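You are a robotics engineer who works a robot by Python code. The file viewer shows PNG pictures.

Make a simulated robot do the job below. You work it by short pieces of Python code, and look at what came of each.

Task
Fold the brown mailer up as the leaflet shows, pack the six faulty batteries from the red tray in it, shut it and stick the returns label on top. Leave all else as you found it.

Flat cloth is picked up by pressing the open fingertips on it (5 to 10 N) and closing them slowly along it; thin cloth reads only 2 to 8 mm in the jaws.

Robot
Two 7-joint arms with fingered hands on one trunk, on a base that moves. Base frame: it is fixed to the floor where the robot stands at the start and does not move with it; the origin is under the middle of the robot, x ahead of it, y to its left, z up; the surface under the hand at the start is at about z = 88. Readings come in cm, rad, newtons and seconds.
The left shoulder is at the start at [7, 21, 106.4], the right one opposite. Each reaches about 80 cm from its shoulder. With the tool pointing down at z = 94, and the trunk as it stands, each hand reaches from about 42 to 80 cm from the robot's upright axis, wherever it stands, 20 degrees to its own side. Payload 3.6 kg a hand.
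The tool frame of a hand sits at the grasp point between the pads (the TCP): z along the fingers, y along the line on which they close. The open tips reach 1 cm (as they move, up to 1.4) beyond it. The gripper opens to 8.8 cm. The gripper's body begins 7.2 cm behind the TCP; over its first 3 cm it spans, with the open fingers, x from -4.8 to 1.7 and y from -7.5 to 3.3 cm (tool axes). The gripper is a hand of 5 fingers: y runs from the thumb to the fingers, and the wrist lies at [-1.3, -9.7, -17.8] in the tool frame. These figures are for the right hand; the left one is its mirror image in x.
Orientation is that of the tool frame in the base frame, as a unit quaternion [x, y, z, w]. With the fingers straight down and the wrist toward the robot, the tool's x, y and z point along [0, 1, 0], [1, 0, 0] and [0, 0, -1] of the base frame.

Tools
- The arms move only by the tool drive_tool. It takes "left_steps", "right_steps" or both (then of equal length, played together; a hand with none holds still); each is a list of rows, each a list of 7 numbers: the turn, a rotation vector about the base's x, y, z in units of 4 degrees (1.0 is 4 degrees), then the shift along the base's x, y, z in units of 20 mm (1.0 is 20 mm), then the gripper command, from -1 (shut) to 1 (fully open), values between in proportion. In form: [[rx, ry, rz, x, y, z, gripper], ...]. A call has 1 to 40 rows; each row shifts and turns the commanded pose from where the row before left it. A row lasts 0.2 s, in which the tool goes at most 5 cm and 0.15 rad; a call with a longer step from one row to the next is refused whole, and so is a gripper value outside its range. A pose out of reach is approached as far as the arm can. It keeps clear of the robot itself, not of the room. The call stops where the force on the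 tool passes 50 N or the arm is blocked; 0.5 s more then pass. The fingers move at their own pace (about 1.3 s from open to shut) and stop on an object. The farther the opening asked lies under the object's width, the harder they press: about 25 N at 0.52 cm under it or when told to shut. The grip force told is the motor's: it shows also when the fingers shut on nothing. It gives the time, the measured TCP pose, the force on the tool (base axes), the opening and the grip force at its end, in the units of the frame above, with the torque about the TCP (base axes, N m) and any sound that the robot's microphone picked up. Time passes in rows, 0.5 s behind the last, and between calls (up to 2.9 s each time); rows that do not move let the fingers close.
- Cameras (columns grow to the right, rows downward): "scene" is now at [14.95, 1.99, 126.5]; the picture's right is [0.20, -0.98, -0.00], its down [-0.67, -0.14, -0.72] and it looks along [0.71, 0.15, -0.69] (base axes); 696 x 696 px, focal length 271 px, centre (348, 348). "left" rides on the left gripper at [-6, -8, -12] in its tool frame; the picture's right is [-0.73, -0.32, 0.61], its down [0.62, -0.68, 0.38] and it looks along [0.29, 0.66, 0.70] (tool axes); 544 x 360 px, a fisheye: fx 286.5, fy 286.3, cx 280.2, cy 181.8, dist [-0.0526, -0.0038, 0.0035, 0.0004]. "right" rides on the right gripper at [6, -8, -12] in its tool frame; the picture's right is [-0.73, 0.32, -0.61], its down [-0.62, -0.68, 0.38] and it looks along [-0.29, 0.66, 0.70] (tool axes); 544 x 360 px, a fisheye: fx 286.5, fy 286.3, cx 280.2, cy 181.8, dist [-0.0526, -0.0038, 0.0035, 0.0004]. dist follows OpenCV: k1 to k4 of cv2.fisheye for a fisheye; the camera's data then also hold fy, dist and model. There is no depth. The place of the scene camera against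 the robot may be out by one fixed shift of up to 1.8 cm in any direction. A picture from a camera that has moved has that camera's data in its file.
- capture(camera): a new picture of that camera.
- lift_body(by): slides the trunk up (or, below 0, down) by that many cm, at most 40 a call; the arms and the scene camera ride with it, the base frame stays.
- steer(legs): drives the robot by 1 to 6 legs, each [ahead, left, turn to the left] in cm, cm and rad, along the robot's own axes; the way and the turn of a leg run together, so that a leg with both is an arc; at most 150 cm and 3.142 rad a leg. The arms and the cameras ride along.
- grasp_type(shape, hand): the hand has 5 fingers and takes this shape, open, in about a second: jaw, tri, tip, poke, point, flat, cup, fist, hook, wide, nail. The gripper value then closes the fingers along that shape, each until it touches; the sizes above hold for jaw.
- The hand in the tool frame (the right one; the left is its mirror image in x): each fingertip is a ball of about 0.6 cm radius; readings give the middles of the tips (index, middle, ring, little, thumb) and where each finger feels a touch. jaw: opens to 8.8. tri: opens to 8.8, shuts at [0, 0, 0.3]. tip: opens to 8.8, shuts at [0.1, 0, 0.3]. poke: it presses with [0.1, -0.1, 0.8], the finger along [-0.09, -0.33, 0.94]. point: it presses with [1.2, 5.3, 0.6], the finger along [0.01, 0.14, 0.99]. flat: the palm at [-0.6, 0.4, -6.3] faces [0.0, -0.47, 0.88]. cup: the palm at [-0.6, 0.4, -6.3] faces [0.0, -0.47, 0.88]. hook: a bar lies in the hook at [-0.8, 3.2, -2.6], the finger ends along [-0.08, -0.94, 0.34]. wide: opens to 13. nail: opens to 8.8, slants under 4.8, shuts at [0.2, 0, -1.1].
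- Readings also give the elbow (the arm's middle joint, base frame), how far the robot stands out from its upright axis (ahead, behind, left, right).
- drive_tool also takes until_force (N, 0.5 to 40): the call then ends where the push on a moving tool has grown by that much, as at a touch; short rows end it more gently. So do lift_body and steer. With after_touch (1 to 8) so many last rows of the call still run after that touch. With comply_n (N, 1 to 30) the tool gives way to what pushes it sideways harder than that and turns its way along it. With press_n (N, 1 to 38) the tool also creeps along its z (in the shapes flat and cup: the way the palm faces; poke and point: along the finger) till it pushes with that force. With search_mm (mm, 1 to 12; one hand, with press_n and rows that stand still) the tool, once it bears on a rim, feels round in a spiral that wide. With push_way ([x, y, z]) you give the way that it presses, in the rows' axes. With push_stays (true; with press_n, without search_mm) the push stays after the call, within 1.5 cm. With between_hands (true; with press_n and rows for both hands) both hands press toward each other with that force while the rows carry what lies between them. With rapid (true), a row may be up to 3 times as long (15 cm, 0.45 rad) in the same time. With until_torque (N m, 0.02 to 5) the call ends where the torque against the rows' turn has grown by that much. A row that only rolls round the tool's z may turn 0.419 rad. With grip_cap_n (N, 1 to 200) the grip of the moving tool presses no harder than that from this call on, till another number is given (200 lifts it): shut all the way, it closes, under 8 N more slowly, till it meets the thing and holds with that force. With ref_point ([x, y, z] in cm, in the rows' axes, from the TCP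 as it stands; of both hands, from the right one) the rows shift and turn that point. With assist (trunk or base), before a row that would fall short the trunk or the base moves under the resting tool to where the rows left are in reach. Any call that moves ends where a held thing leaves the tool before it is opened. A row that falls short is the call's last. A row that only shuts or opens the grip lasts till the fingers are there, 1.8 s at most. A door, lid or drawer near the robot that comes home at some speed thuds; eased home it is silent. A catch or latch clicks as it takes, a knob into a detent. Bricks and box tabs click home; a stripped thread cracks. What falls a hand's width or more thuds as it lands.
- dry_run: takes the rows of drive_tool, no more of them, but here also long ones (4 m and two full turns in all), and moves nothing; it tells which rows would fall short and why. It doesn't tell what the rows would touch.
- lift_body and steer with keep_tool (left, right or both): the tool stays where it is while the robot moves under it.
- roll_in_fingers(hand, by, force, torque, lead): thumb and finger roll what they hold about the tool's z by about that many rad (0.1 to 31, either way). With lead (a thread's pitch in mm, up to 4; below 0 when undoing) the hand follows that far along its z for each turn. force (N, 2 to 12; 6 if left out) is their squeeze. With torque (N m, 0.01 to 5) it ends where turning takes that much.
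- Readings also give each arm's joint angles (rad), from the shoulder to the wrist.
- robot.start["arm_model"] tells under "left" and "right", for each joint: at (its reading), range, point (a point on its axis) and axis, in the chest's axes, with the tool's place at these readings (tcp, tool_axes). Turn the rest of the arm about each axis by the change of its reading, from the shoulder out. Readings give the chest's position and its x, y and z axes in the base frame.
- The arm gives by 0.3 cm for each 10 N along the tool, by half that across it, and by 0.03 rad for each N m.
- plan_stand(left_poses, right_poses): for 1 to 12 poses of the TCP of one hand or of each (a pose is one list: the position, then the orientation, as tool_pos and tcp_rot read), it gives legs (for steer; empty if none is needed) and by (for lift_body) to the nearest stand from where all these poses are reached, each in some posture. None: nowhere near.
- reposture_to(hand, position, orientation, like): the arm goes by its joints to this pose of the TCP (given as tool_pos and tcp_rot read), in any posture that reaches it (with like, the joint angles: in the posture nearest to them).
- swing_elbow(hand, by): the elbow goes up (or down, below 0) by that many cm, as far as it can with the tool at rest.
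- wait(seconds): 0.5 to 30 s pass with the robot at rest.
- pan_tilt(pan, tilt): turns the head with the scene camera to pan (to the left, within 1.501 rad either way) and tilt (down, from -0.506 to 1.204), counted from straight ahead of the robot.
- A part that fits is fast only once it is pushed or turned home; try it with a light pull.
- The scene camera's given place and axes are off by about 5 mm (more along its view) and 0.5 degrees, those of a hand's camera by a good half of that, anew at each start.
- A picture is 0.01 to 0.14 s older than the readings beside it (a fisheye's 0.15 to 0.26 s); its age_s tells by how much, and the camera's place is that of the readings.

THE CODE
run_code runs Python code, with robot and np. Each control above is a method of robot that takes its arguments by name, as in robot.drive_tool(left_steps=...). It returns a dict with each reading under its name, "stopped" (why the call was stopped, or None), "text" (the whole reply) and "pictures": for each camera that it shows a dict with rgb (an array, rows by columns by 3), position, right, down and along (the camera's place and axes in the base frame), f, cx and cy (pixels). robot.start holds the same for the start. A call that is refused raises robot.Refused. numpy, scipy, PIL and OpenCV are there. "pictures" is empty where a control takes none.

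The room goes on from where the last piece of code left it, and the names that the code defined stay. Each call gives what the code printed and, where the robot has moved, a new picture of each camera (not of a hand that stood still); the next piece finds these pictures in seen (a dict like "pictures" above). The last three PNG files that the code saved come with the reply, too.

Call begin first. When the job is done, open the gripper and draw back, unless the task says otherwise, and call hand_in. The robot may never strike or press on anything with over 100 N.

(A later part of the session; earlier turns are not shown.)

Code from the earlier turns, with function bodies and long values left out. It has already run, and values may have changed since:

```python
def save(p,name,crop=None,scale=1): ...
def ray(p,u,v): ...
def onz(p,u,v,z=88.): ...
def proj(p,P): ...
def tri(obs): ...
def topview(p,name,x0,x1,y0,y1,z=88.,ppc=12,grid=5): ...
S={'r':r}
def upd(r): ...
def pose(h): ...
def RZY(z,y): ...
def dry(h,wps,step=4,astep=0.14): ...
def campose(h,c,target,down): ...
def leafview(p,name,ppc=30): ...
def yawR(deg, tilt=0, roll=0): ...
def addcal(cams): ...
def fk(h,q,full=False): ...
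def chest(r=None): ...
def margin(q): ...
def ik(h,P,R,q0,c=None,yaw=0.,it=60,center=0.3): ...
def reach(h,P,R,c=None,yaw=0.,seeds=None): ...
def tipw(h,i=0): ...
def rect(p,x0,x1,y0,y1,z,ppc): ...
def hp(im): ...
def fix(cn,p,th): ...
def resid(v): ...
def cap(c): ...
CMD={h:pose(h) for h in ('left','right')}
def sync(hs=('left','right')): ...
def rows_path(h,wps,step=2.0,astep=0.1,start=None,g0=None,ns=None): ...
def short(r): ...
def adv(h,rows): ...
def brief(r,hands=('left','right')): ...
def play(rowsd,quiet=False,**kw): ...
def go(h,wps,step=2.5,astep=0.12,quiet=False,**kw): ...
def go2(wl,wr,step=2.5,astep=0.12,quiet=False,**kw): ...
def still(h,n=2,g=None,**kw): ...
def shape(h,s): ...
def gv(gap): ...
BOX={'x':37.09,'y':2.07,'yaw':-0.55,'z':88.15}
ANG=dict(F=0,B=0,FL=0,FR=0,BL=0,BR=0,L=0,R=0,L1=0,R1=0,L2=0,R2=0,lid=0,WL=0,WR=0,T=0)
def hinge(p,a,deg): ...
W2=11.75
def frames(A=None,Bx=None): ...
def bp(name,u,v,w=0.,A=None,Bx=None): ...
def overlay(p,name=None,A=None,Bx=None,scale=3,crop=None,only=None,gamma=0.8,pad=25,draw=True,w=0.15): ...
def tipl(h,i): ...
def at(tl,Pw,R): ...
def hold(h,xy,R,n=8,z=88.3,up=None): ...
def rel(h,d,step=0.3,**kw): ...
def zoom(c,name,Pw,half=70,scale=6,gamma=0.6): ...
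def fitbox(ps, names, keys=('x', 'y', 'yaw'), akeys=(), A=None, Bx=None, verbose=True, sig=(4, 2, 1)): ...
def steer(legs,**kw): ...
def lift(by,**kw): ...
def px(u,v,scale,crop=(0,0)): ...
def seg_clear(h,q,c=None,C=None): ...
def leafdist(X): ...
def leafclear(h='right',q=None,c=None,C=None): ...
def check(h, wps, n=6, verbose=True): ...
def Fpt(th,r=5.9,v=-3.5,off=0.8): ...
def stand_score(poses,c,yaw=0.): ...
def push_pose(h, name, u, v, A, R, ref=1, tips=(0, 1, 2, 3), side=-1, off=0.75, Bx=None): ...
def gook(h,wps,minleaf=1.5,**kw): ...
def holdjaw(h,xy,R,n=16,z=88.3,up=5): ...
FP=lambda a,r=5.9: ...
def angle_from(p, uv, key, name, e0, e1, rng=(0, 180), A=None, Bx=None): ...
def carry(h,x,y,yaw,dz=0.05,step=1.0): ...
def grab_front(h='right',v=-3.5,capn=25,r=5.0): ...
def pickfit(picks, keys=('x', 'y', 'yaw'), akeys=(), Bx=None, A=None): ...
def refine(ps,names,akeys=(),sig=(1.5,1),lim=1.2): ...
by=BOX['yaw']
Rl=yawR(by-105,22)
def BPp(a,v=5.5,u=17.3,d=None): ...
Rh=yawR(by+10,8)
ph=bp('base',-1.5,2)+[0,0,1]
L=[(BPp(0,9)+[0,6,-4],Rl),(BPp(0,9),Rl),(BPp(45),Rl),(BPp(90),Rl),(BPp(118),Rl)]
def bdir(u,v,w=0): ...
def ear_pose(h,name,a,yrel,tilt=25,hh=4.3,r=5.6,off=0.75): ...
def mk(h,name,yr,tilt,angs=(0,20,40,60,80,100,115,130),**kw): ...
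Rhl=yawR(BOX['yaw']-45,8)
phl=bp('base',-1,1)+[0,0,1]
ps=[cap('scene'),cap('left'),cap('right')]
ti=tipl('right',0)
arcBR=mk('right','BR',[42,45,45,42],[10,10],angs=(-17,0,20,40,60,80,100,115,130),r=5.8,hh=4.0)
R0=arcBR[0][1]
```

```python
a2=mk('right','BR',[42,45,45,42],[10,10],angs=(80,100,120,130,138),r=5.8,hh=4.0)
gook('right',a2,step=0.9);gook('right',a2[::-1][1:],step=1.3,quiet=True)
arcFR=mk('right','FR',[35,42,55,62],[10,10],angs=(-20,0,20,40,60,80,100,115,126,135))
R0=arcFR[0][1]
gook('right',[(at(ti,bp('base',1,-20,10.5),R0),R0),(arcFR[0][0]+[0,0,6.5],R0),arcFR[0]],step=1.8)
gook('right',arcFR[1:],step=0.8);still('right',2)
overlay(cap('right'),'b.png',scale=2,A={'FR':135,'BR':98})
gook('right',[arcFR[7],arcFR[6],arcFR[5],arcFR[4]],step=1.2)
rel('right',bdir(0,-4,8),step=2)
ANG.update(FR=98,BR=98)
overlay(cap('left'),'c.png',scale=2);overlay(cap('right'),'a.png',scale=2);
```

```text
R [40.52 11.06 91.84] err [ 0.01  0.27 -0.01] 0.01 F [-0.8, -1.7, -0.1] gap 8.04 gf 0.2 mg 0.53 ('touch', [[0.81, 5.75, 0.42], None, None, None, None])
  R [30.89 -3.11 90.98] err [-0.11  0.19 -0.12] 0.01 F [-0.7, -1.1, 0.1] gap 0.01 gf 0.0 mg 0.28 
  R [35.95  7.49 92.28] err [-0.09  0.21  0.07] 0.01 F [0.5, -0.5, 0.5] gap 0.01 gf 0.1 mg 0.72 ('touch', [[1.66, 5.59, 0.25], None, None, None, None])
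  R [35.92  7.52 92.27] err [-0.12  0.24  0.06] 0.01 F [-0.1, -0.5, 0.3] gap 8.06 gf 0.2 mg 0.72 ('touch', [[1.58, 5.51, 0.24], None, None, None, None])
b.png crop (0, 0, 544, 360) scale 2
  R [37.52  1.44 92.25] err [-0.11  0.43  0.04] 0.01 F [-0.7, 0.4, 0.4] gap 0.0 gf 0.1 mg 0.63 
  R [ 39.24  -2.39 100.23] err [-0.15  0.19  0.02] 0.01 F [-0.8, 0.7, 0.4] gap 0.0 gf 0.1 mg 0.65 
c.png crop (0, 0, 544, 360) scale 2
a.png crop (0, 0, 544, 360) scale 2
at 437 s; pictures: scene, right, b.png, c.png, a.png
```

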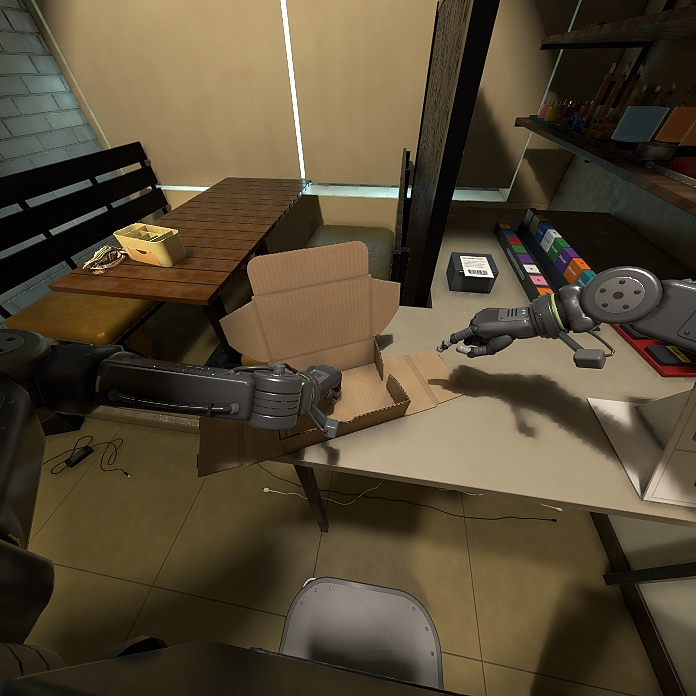

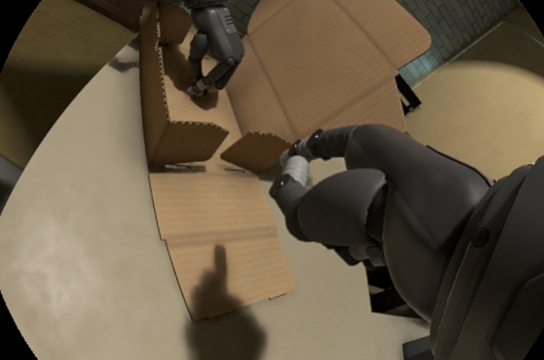

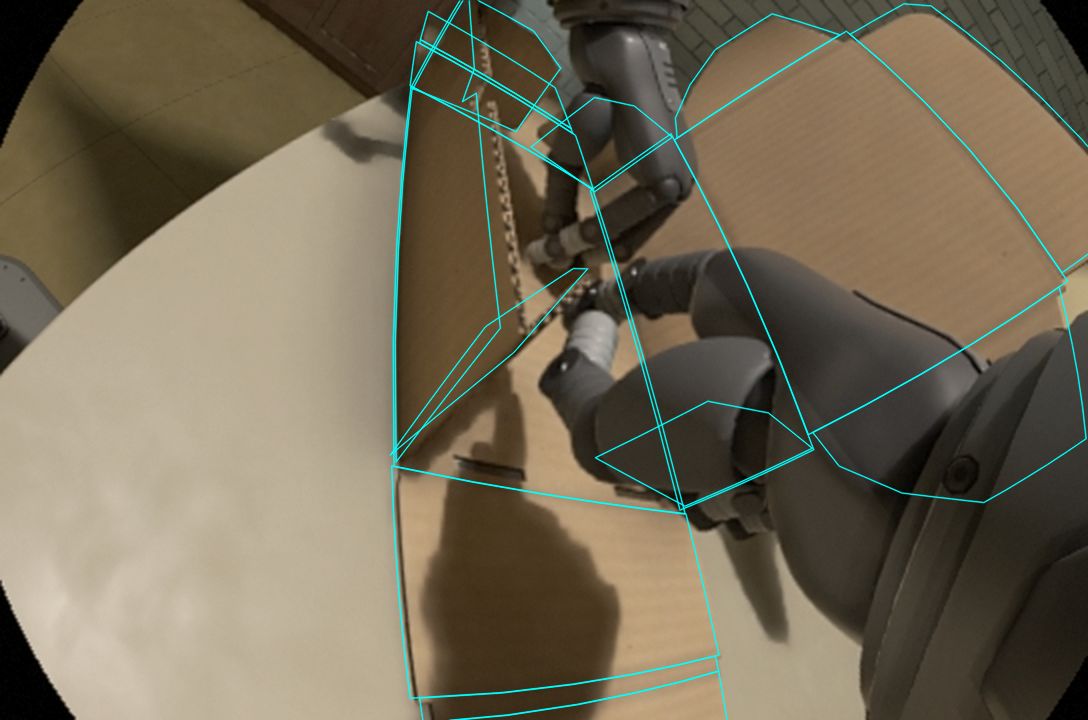

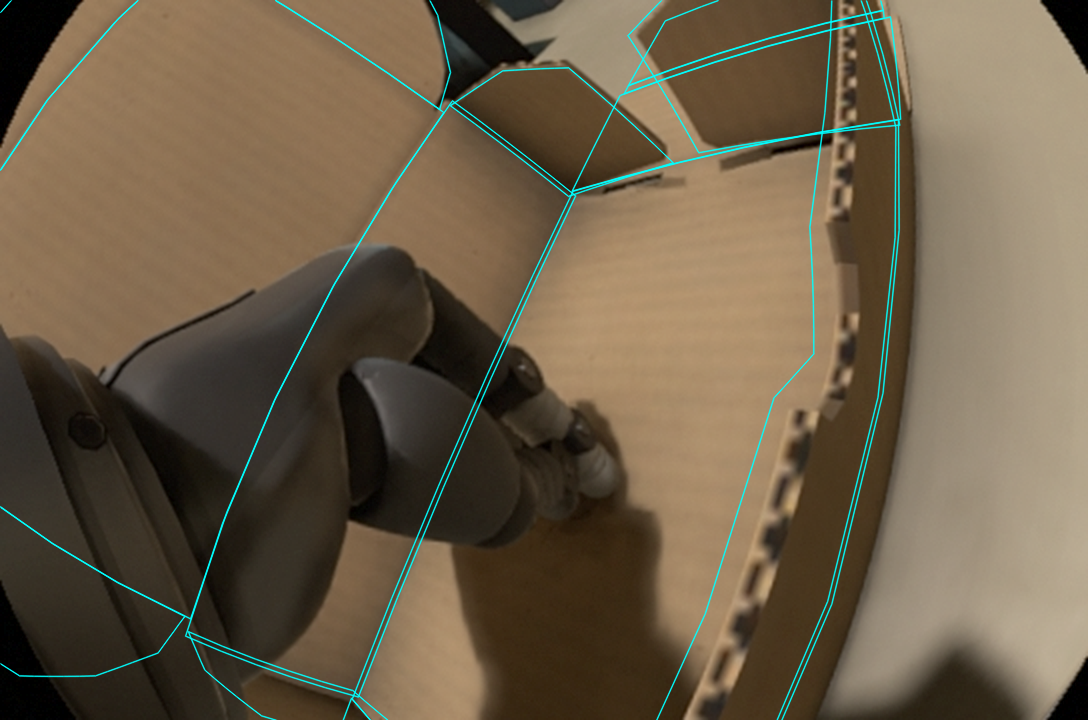

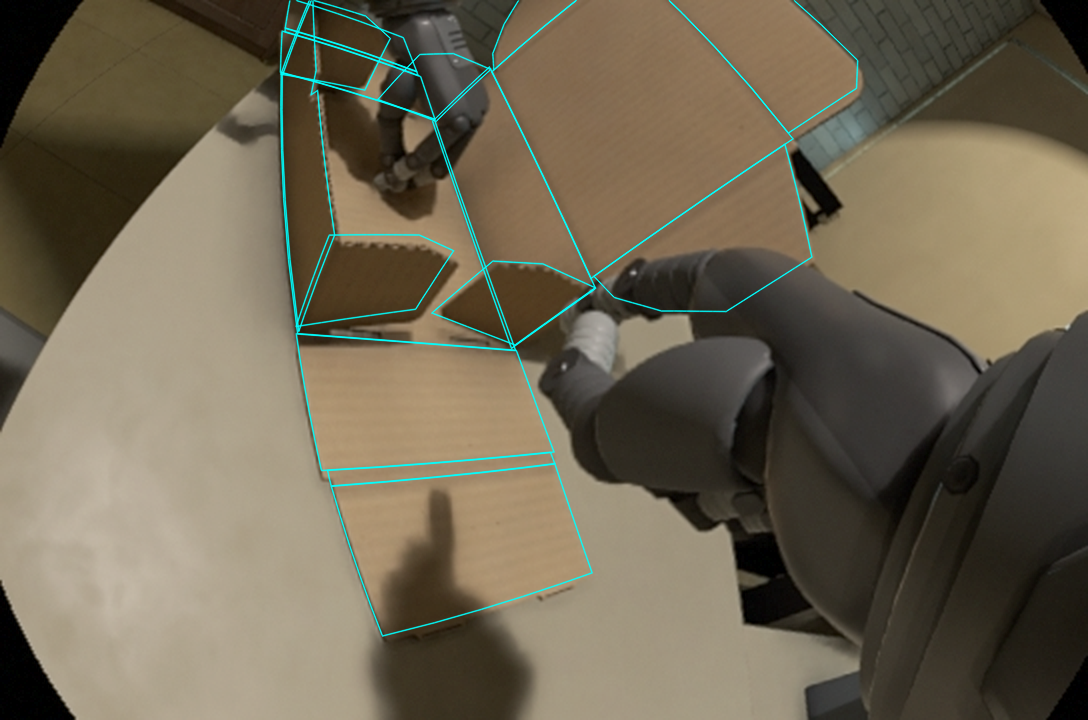

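```python
rel('left',[0,0,2],step=1,quiet=True);sync()
gook('left',[(CMD['left'][0]+[0,0,11],None),(bp('base',-5,16,16),yawR(-40,10))])
shape('right','jaw');shape('left','flat');still('left',1,quiet=True)
by=BOX['yaw'];Rl=yawR(by-85,20)
def LP(a,r=5.3,u=-0.5,d=0): return push_pose('left','L',u,W2+r,{'L':a},Rl,ref=1,tips=(0,1,2),off=0.75)
Rh=yawR(by+50,5);ph=bp('base',0,-2.5)+[0,0,1]
L=[(LP(0)+bdir(0,10,-4),Rl),(LP(0)+[0,0,-3],Rl),(LP(45),Rl),(LP(90),Rl),(bp('base',-1.5,17,13),yawR(by-90,45)),(bp('base',-1.5,11.4,3),yawR(by-90,0))]
for c in [(-24,24,116),(-20,24,116),(-24,30,116),(-20,30,116),(-24,24,108),(-20,20,110)]:
    print(c,stand_score({'left':L,'right':[(ph,Rh)]},c))
```

```text
NOT RUN left [(0.15, 46.4, 0.0), (0.0, 49.4, 6.2)]
Traceback (most recent call last):
  File "code58", line 3, in <module>
    gook('left',[(CMD['left'][0]+[0,0,11],None),(bp('base',-5,16,16),yawR(-40,10))])
    ~~~~^^^^^^^^^^^^^^^^^^^^^^^^^^^^^^^^^^^^^^^^^^^^^^^^^^^^^^^^^^^^^^^^^^^^^^^^^^^^
  File "code29", line 11, in gook
    print('NOT RUN',h,o);raise RuntimeError('path check failed')
                         ^^^^^^^^^^^^^^^^^^^^^^^^^^^^^^^^^^^^^^^
RuntimeError: path check failed
at 438 s; pictures: scene, left
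```

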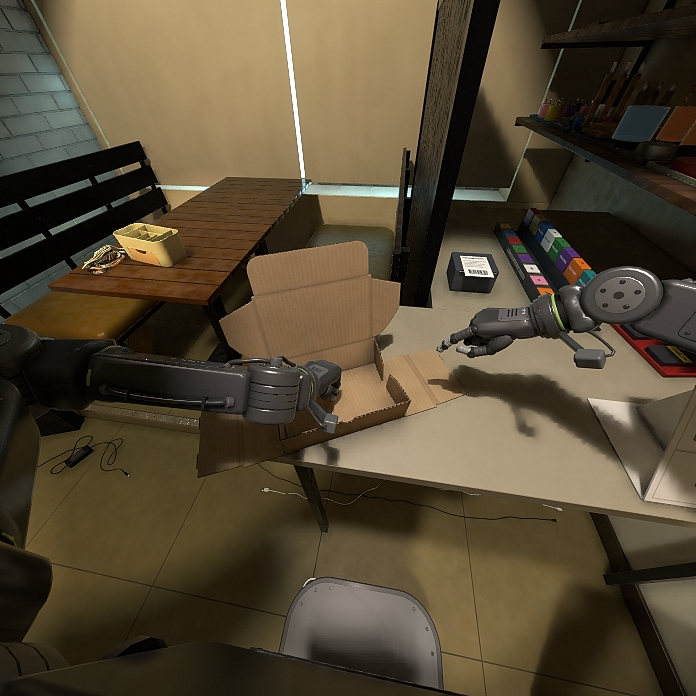

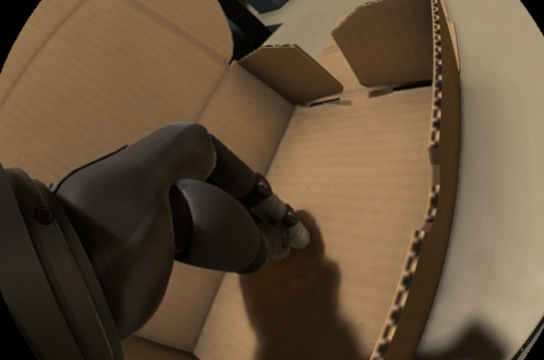

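```python
gook('left',[(CMD['left'][0]+[0,0,12],None)])
gook('right',[(CMD['right'][0]+[0,0,2],yawR(60,8))])
steer([[-12,13,0]])
upd(robot.pan_tilt(pan=0.0,tilt=0.8))
shape('right','jaw');shape('left','flat');still('left',1,quiet=True)
by=BOX['yaw'];Rl=yawR(by-85,20)
def LP(a,r=5.3,u=-0.5,d=0): return push_pose('left','L',u,W2+r,{'L':a},Rl,ref=1,tips=(0,1,2),off=0.75)
Rh=yawR(by+50,5);ph=bp('base',0,-2.5)+[0,0,1]
L=[(LP(0)+bdir(0,10,-4),Rl),(LP(0)+[0,0,-3],Rl),(LP(45),Rl),(LP(90),Rl),(bp('base',-1.5,17,13),yawR(by-90,45)),(bp('base',-1.5,11.4,3),yawR(by-90,0))]
for c in [(-24,24,116),(-20,24,116),(-24,18,116),(-20,30,116),(-24,24,108),(-24,18,110)]:
    print(c,stand_score({'left':L[:4],'right':[(ph,Rh)]},c),stand_score({'left':L[4:]},c))
```

```text
L [ 34.49  22.09 102.42] err [ 0.11 -0.04 -0.23] 0.00 F [-0.7, -0.4, -0.4] gap 0.02 gf 7.9 mg 0.15 
  R [ 39.36  -2.34 102.34] err [-0.05  0.06  0.21] 0.01 F [-0.3, -0.6, 0.0] gap 0.0 gf 0.2 mg 0.58 
steer None [-23.27, 23.79, 0.003] [-22.81, 24.1, 114.87]
(-24, 24, 116) [0.34, 0.56, 24] [0.54]
(-20, 24, 116) [0.18, 0.64, 21] [-0.33]
(-24, 18, 116) [0.18, 0.59, 22] [0.46]
(-20, 30, 116) [0.35, 0.59, 24] [0.34]
(-24, 24, 108) [0.33, 0.47, 22] [0.5]
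(-24, 18, 110) [0.11, 0.53, 21] [0.4]
at 447 s; pictures: scene, right, left
```

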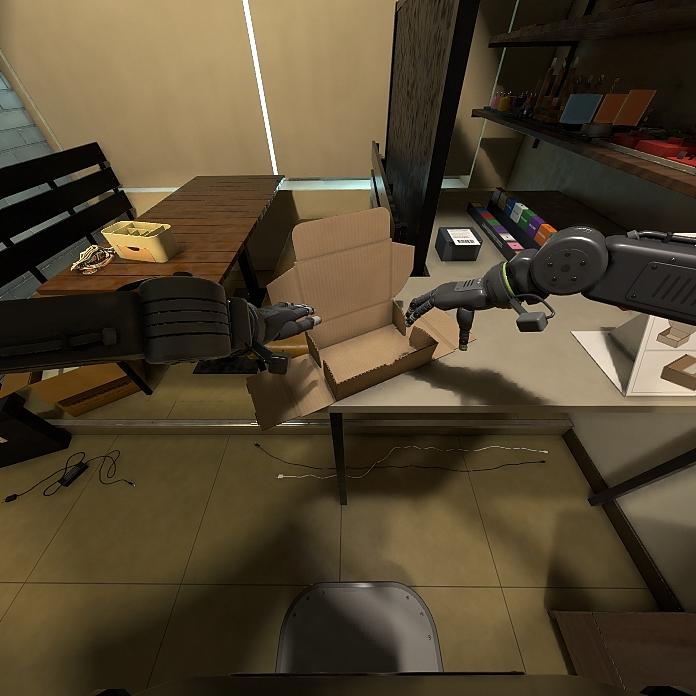

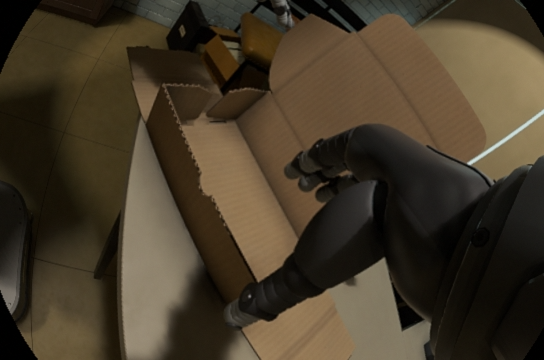

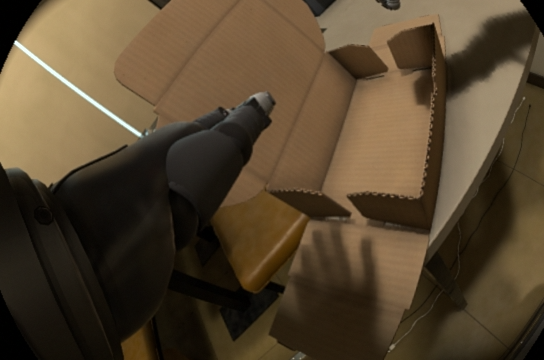

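```python
ps=[cap('scene'),cap('left'),cap('right')]
refine(ps,['L','L2','R','R2','WR','WL','T','lid','B','F'],akeys=('B','F'))
by=BOX['yaw'];Rl=yawR(by-88,22);Rh=yawR(by+50,5);ph=bp('base',0,-2)+[0,0,1]
gook('right',[(ph+[0,0,12],Rh,-1)],quiet=True);still('right',2,-1,grip_cap_n=8,quiet=True)
gook('right',[(ph+[0,0,0.8],Rh)],step=1.8,quiet=True)
still('right',6,press_n=15,push_stays=True,push_way=[0,0,-1])
gook('left',[(LP(0,18)+[0,0,10],Rl),(LP(0,18)+[0,0,-3],Rl),(LP(0,9)+[0,0,-3],Rl)],step=2)
for a,r_ in ((0,9),(15,8),(30,7),(45,6),(60,5.3)):
    gook('left',[(LP(a,r_),Rl)],step=0.8)
ps=[cap('scene'),cap('left'),cap('right')]
A={'L':60};overlay(ps[0],'a.png',scale=3,A=A);overlay(ps[1],'b.png',scale=2,A=A);overlay(ps[2],'c.png',scale=2,A=A);
```

```text
fit {'x': 34.7, 'y': 21.21, 'yaw': 26.26} {'B': 80.3, 'F': 80.1} 2.399
  R [35.5  19.22 89.17] err [0. 0. 0.] 0.00 F [0.1, -2.5, 17.5] gap 0.0 gf 8.1 mg 0.65 ('touch', [None, None, None, None, [0.2, -0.31, 0.72]])
NOT RUN left [(0.11, 64.8, 0.0), (0.0, 81.3, 3.0), (0.0, 73.0, 0.5)]
Traceback (most recent call last):
  File "code60", line 8, in <module>
    gook('left',[(LP(0,18)+[0,0,10],Rl),(LP(0,18)+[0,0,-3],Rl),(LP(0,9)+[0,0,-3],Rl)],step=2)
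    ~~~~^^^^^^^^^^^^^^^^^^^^^^^^^^^^^^^^^^^^^^^^^^^^^^^^^^^^^^^^^^^^^^^^^^^^^^^^^^^^^^^^^^^^^
  File "code29", line 11, in gook
    print('NOT RUN',h,o);raise RuntimeError('path check failed')
                         ^^^^^^^^^^^^^^^^^^^^^^^^^^^^^^^^^^^^^^^
RuntimeError: path check failed
at 454 s; pictures: scene, right
```

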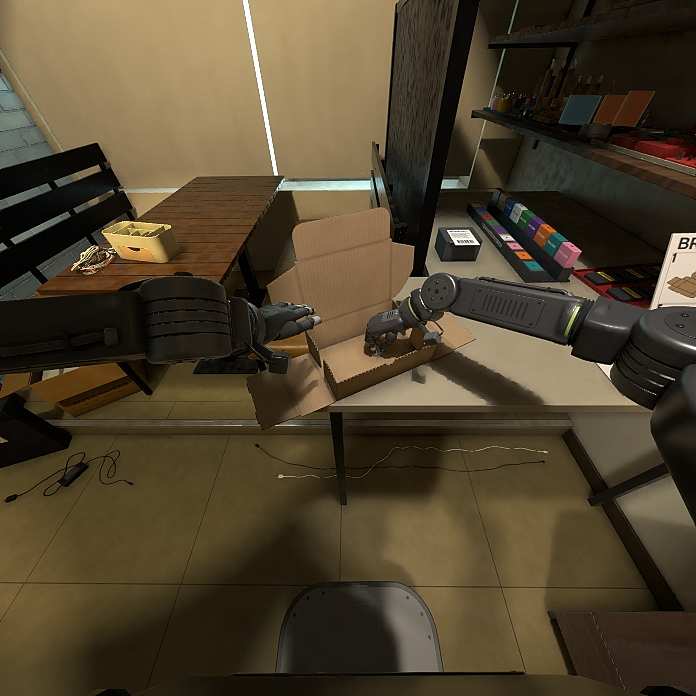

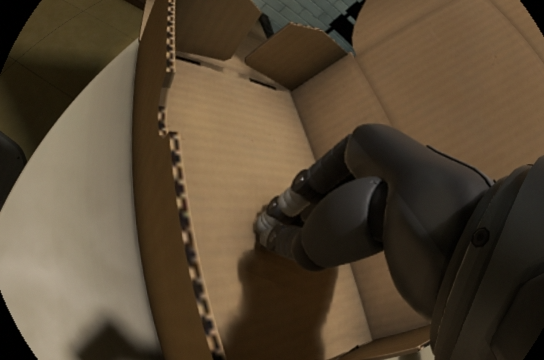

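```python
for yr,tt in [(-88,10),(-70,20),(-70,10),(-55,15),(-60,5)]:
    Rl=yawR(by+yr,tt);print(yr,tt,check('left',[(LP(0,17)+[0,0,10],Rl),(LP(0,17)+[0,0,-2.5],Rl),(LP(0,12)+[0,0,-2.5],Rl),(LP(30,8),Rl),(LP(90),Rl)],verbose=False))
pr=cap('right');overlay(pr,'a.png',scale=4,crop=(130,0,400,200),A={'FL':93,'BL':97})
overlay(cap('left'),'b.png',scale=4,crop=(240,130,480,300),A={'FL':93,'BL':97});
```

```text
-88 10 [(0.13, 64.6, 0.0), (0.44, 80.0, 0.0), (0.57, 75.3, 0.0), (0.46, 71.2, 0.0), (0.47, 65.2, 0.0)]
-70 20 [(0.04, 64.3, 0.0), (0.0, 78.4, 8.8), (0.0, 73.8, 36.7), (0.0, 69.2, 2.6), (0.0, 63.5, 1.6)]
-70 10 [(0.06, 64.3, 0.0), (0.19, 78.2, 0.0), (0.34, 73.5, 0.0), (0.23, 69.4, 0.0), (0.23, 63.3, 0.0)]
-55 15 [(0.0, 64.0, 3.3), (0.01, 76.3, 0.0), (0.21, 71.6, 0.0), (0.09, 67.6, 0.0), (0.09, 61.7, 0.0)]
-60 5 [(0.02, 64.1, 0.0), (0.06, 76.7, 0.0), (0.21, 72.0, 0.0), (0.13, 68.1, 0.0), (0.14, 62.1, 0.0)]
a.png crop (130, 0, 400, 200) scale 4
b.png crop (240, 130, 480, 300) scale 4
at 454 s; pictures: a.png, b.png
```

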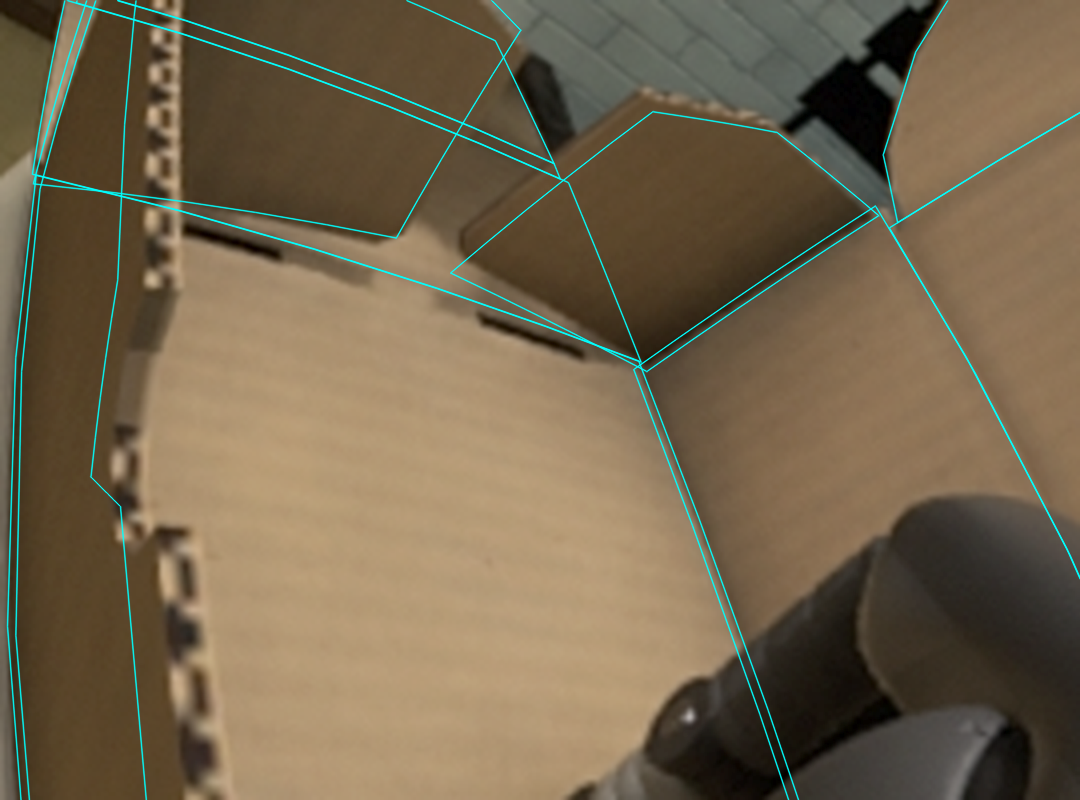

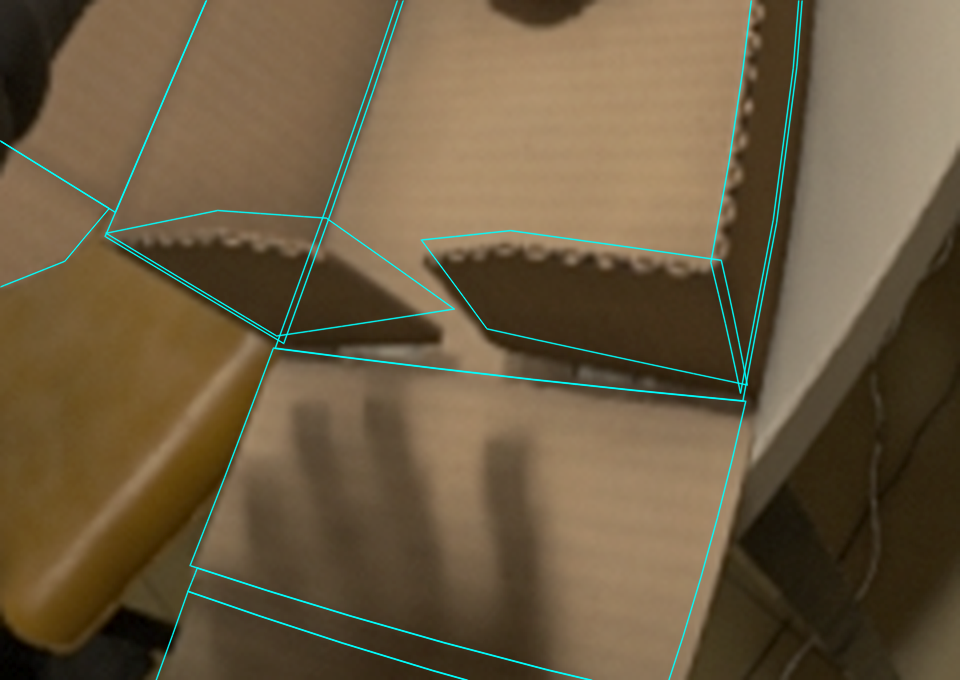

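```python
ANG.update(FL=92,BL=92)
Rl=yawR(by-88,10)
gook('left',[(LP(0,17.3)+[0,0,10],Rl),(LP(0,17.3)+[0,0,-2.5],Rl),(LP(0,13)+[0,0,-2.5],Rl)],step=2.2)
gook('left',[(LP(a,r_),Rl) for a,r_ in ((0,13),(10,12),(20,10),(32,8),(45,6.5),(60,5.6))],step=1.0)
A={'L':60};overlay(cap('left'),'b.png',scale=2,A=A)
for a in (72,82,89):
    r=gook('left',[(LP(a,5.6),Rl)],step=0.5)
ps=[cap('scene'),cap('left'),cap('right')]
A={'L':89};overlay(ps[0],'a.png',scale=3,A=A);overlay(ps[2],'c.png',scale=2,A=A);
```

```text
L [18.43 50.17 81.39] err [-0.02 -0.01 -0.05] 0.00 F [0.3, -0.1, 0.3] gap 8.06 gf 0.0 mg 0.57 
  L [22.55 41.65 89.5 ] err [-0.13  0.04 -0.04] 0.00 F [-0.4, 1.7, -0.4] gap 8.06 gf 0.0 mg 0.47 ('touch', [None, [0.47, 9.74, -1.62], None, None, None])
b.png crop (0, 0, 544, 360) scale 2
  L [22.94 40.85 89.85] err [-0.17  0.04 -0.09] 0.01 F [-0.9, 1.8, 0.0] gap 8.06 gf 0.2 mg 0.48 ('touch', [None, [0.44, 9.41, -1.39], None, None, None])
  L [23.59 39.74 90.61] err [-0.07  0.01 -0.02] 0.01 F [-0.6, 1.8, -1.3] gap 8.06 gf 0.0 mg 0.48 ('touch', [None, [0.61, 9.68, -1.82], None, None, None])
  L [23.5  39.52 90.63] err [-0.13  0.1   0.08] 0.01 F [-1.9, 2.1, -1.3] gap 8.06 gf 0.1 mg 0.48 ('touch', [None, [0.7, 9.92, -2.0], None, None, None])
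a.png crop (242, 186, 499, 428) scale 3
c.png crop (0, 0, 544, 360) scale 2
at 468 s; pictures: scene, left, b.png, a.png, c.png
```

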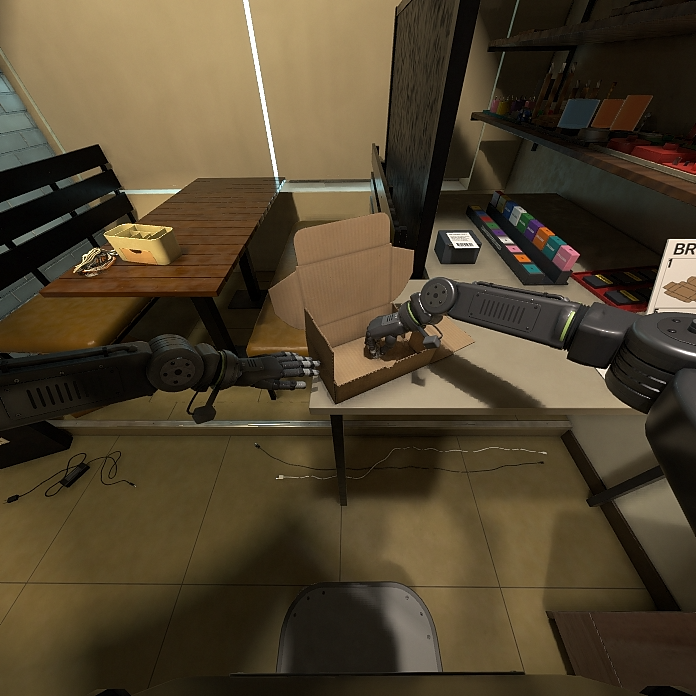

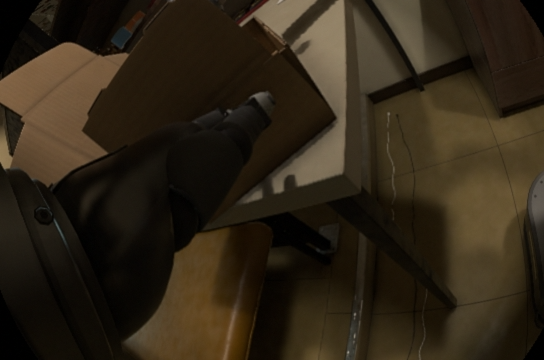

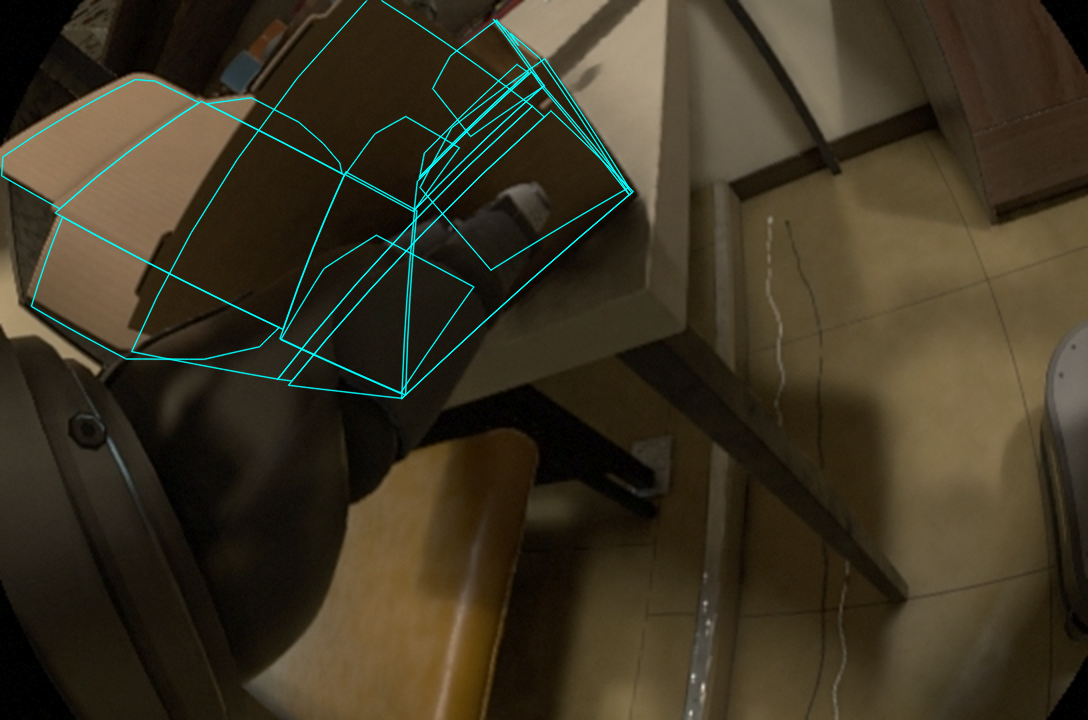

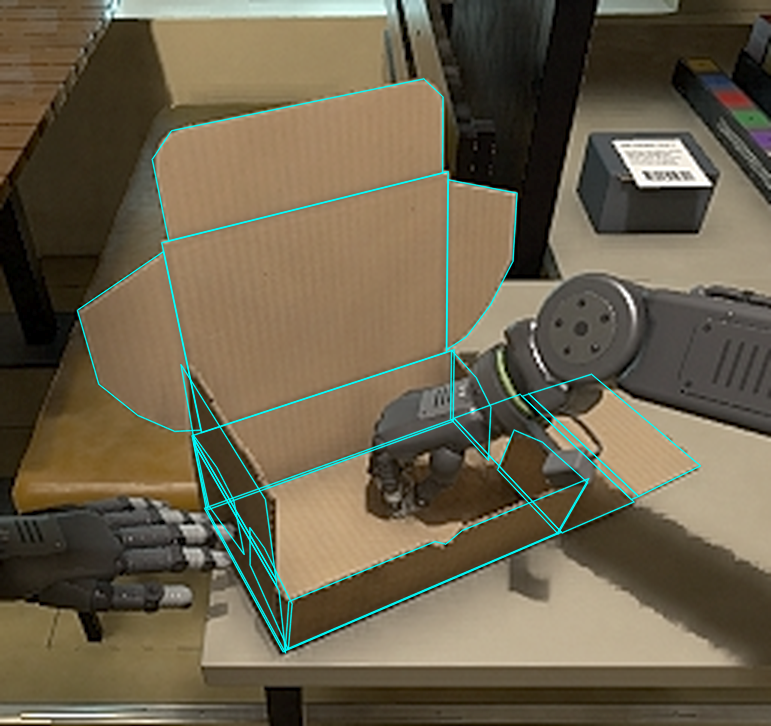

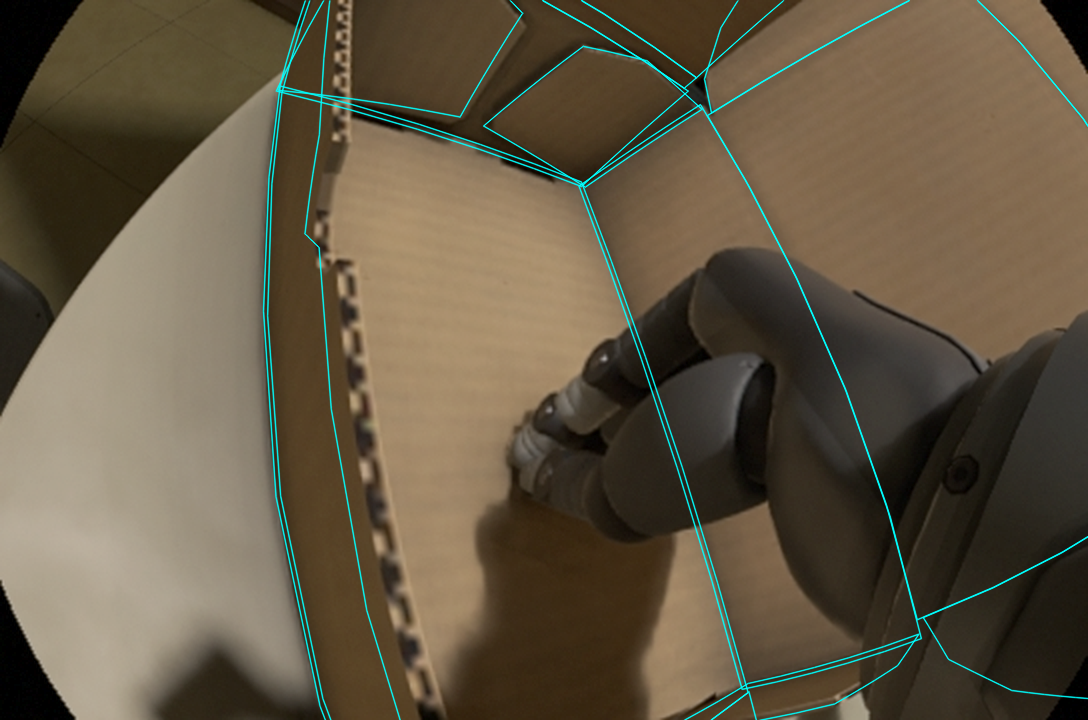

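```python
def roll_pose(h,s,th,t,R,rin=5.0,u=-0.5,tips=(0,1,2),off=0.75):
    n='L' if s>0 else 'R'
    return (push_pose(h,n+'2',u,s*(19.6+rin),{n:th,n+'1':t*0.5,n+'2':t*0.5},R,ref=1,tips=tips,off=off),R)
w=[roll_pose('left',1,84,12,yawR(by-88,10),rin=2),roll_pose('left',1,86,28,yawR(by-88,10),rin=4.8)]
w+=[roll_pose('left',1,90,t,yawR(by-88,tt)) for t,tt in ((45,10),(60,8),(75,3),(90,-3),(105,-10),(118,-16))]
check('left',w)
gook('left',w[:4],step=0.8)
A={'L':90,'L1':30,'L2':30};overlay(cap('scene'),'a.png',scale=3,A=A)
gook('left',w[4:6],step=0.6);gook('left',w[6:],step=0.6)
A={'L':90,'L1':59,'L2':59};overlay(cap('left'),'b.png',scale=2,A=A);overlay(cap('right'),'c.png',scale=2,A=A);
```

```text
left margin,leaf,err [(0.46, 65.6, 0.0), (0.47, 64.2, 0.0), (0.48, 62.0, 0.0), (0.52, 60.9, 0.0), (0.55, 59.9, 0.0), (0.59, 59.1, 0.0), (0.52, 58.5, 0.0), (0.44, 58.0, 0.0)] elbow [  8.88  62.35 120.71]
  L [25.93 34.99 95.79] err [-0.07 -0.01  0.01] 0.01 F [-0.6, 1.6, 0.0] gap 8.06 gf 0.1 mg 0.53 ('touch', [None, [0.72, 9.62, -2.08], None, None, None])
a.png crop (242, 188, 499, 428) scale 3
  L [26.24 34.41 94.95] err [-0.08  0.08 -0.05] 0.01 F [0.7, -0.2, 3.0] gap 8.06 gf 0.1 mg 0.57 ('touch', [None, [0.94, 9.12, -1.35], None, None, None])
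  L [26.18 34.34 94.86] err [-0.08 -0.1   0.11] 0.02 F [1.1, 0.1, 1.5] gap 8.06 gf 0.0 mg 0.52 ('touch', [None, [0.98, 8.69, -1.09], None, None, None])
b.png crop (0, 0, 544, 360) scale 2
c.png crop (0, 0, 544, 360) scale 2
at 475 s; pictures: scene, left, a.png, b.png, c.png
```

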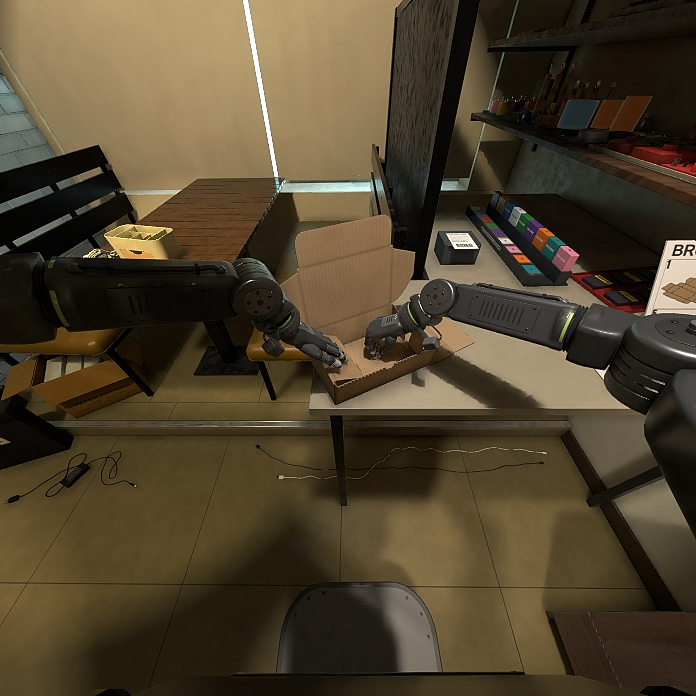

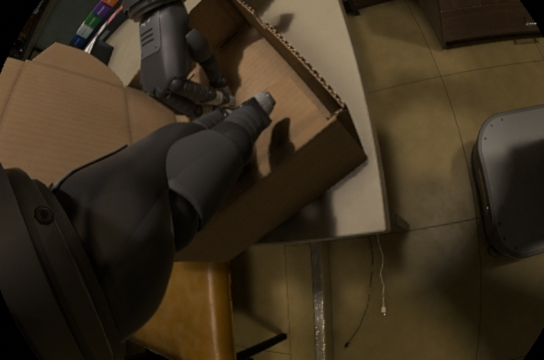

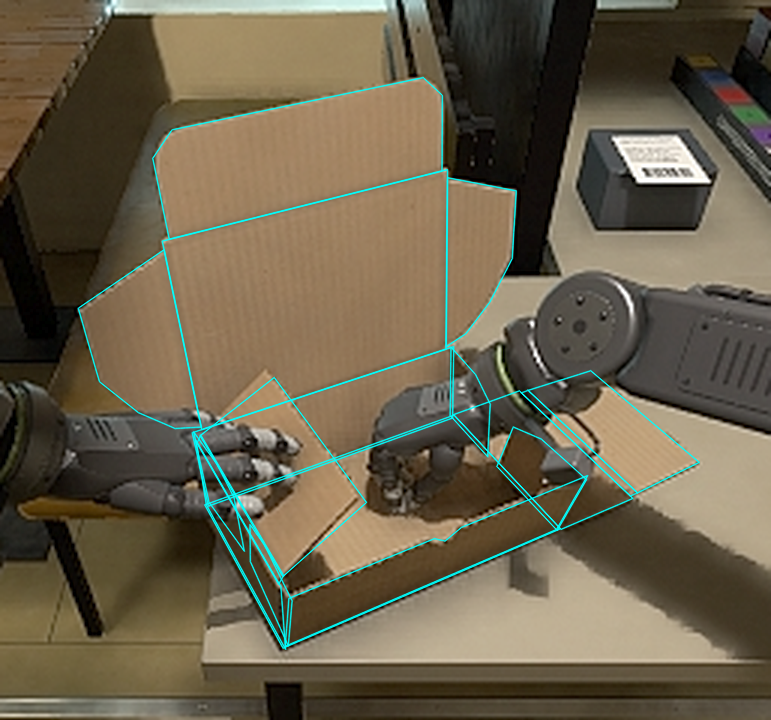

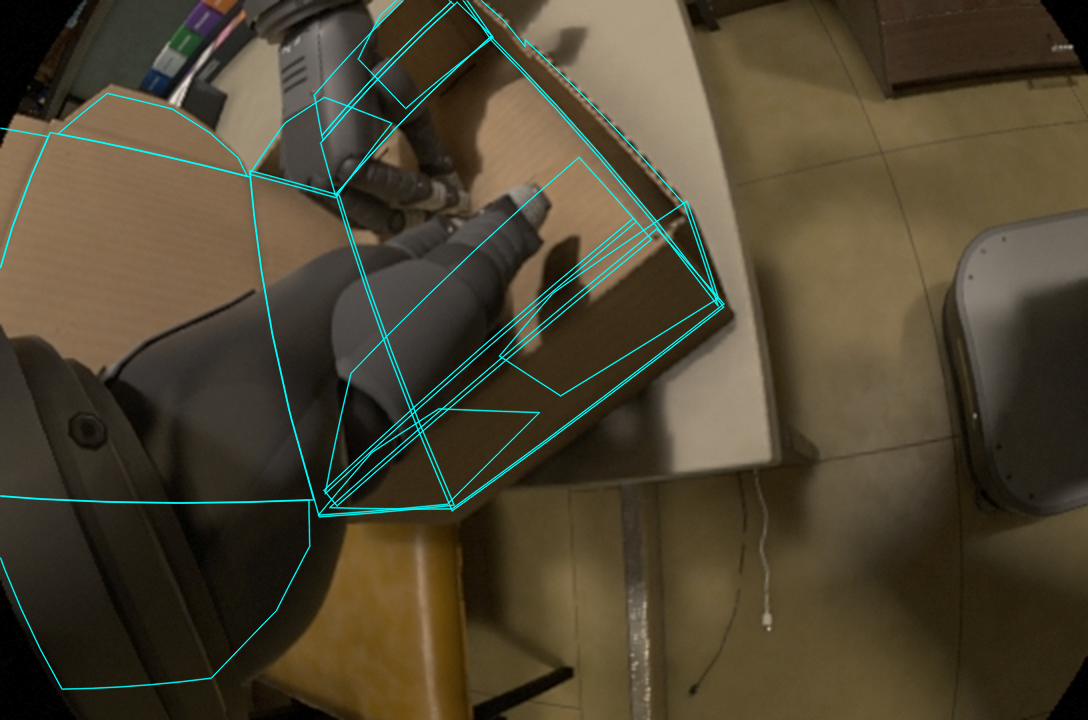

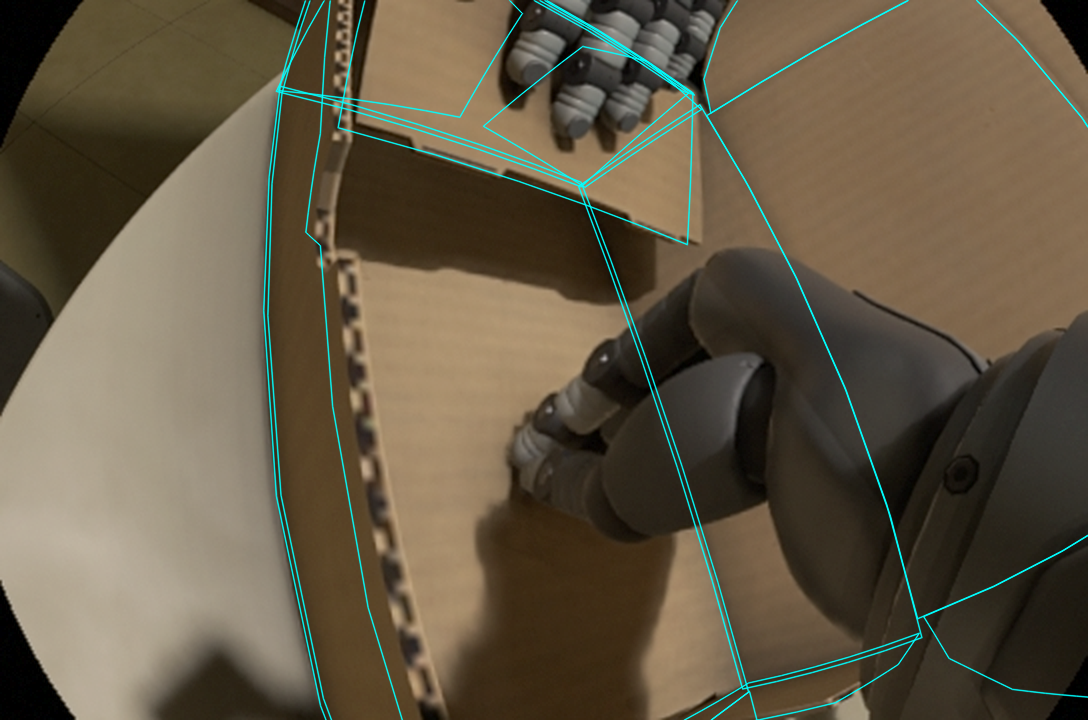

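```python
ti=tipl('left',1)
gook('left',[w[5],w[3],w[1],(at(ti,bp('base',-0.5,19,15),w[1][1]),w[1][1])],step=1.5)
shape('left','jaw');still('left',1,quiet=True);print(S['r']['left_fingertips'])
ps=[cap('scene'),cap('left'),cap('right')]
A={'L':57,'L1':30,'L2':25};overlay(ps[0],'a.png',scale=4,A=A);overlay(ps[1],'b.png',scale=2,A=A);overlay(ps[2],'c.png',scale=2,A=A);
```

```text
L [21.05 44.87 99.99] err [-0.03 -0.14 -0.12] 0.01 F [0.0, 0.5, 0.0] gap 8.06 gf 0.1 mg 0.38 
[[-0.51, 4.97, 0.19], [0.82, 5.05, 0.3], [2.36, 5.02, -0.02], [3.62, 4.72, -1.53], [-0.13, -5.03, 0.13]]
a.png crop (242, 186, 499, 427) scale 4
b.png crop (0, 0, 544, 360) scale 2
c.png crop (0, 0, 544, 360) scale 2
at 479 s; pictures: scene, left, a.png, b.png, c.png
```

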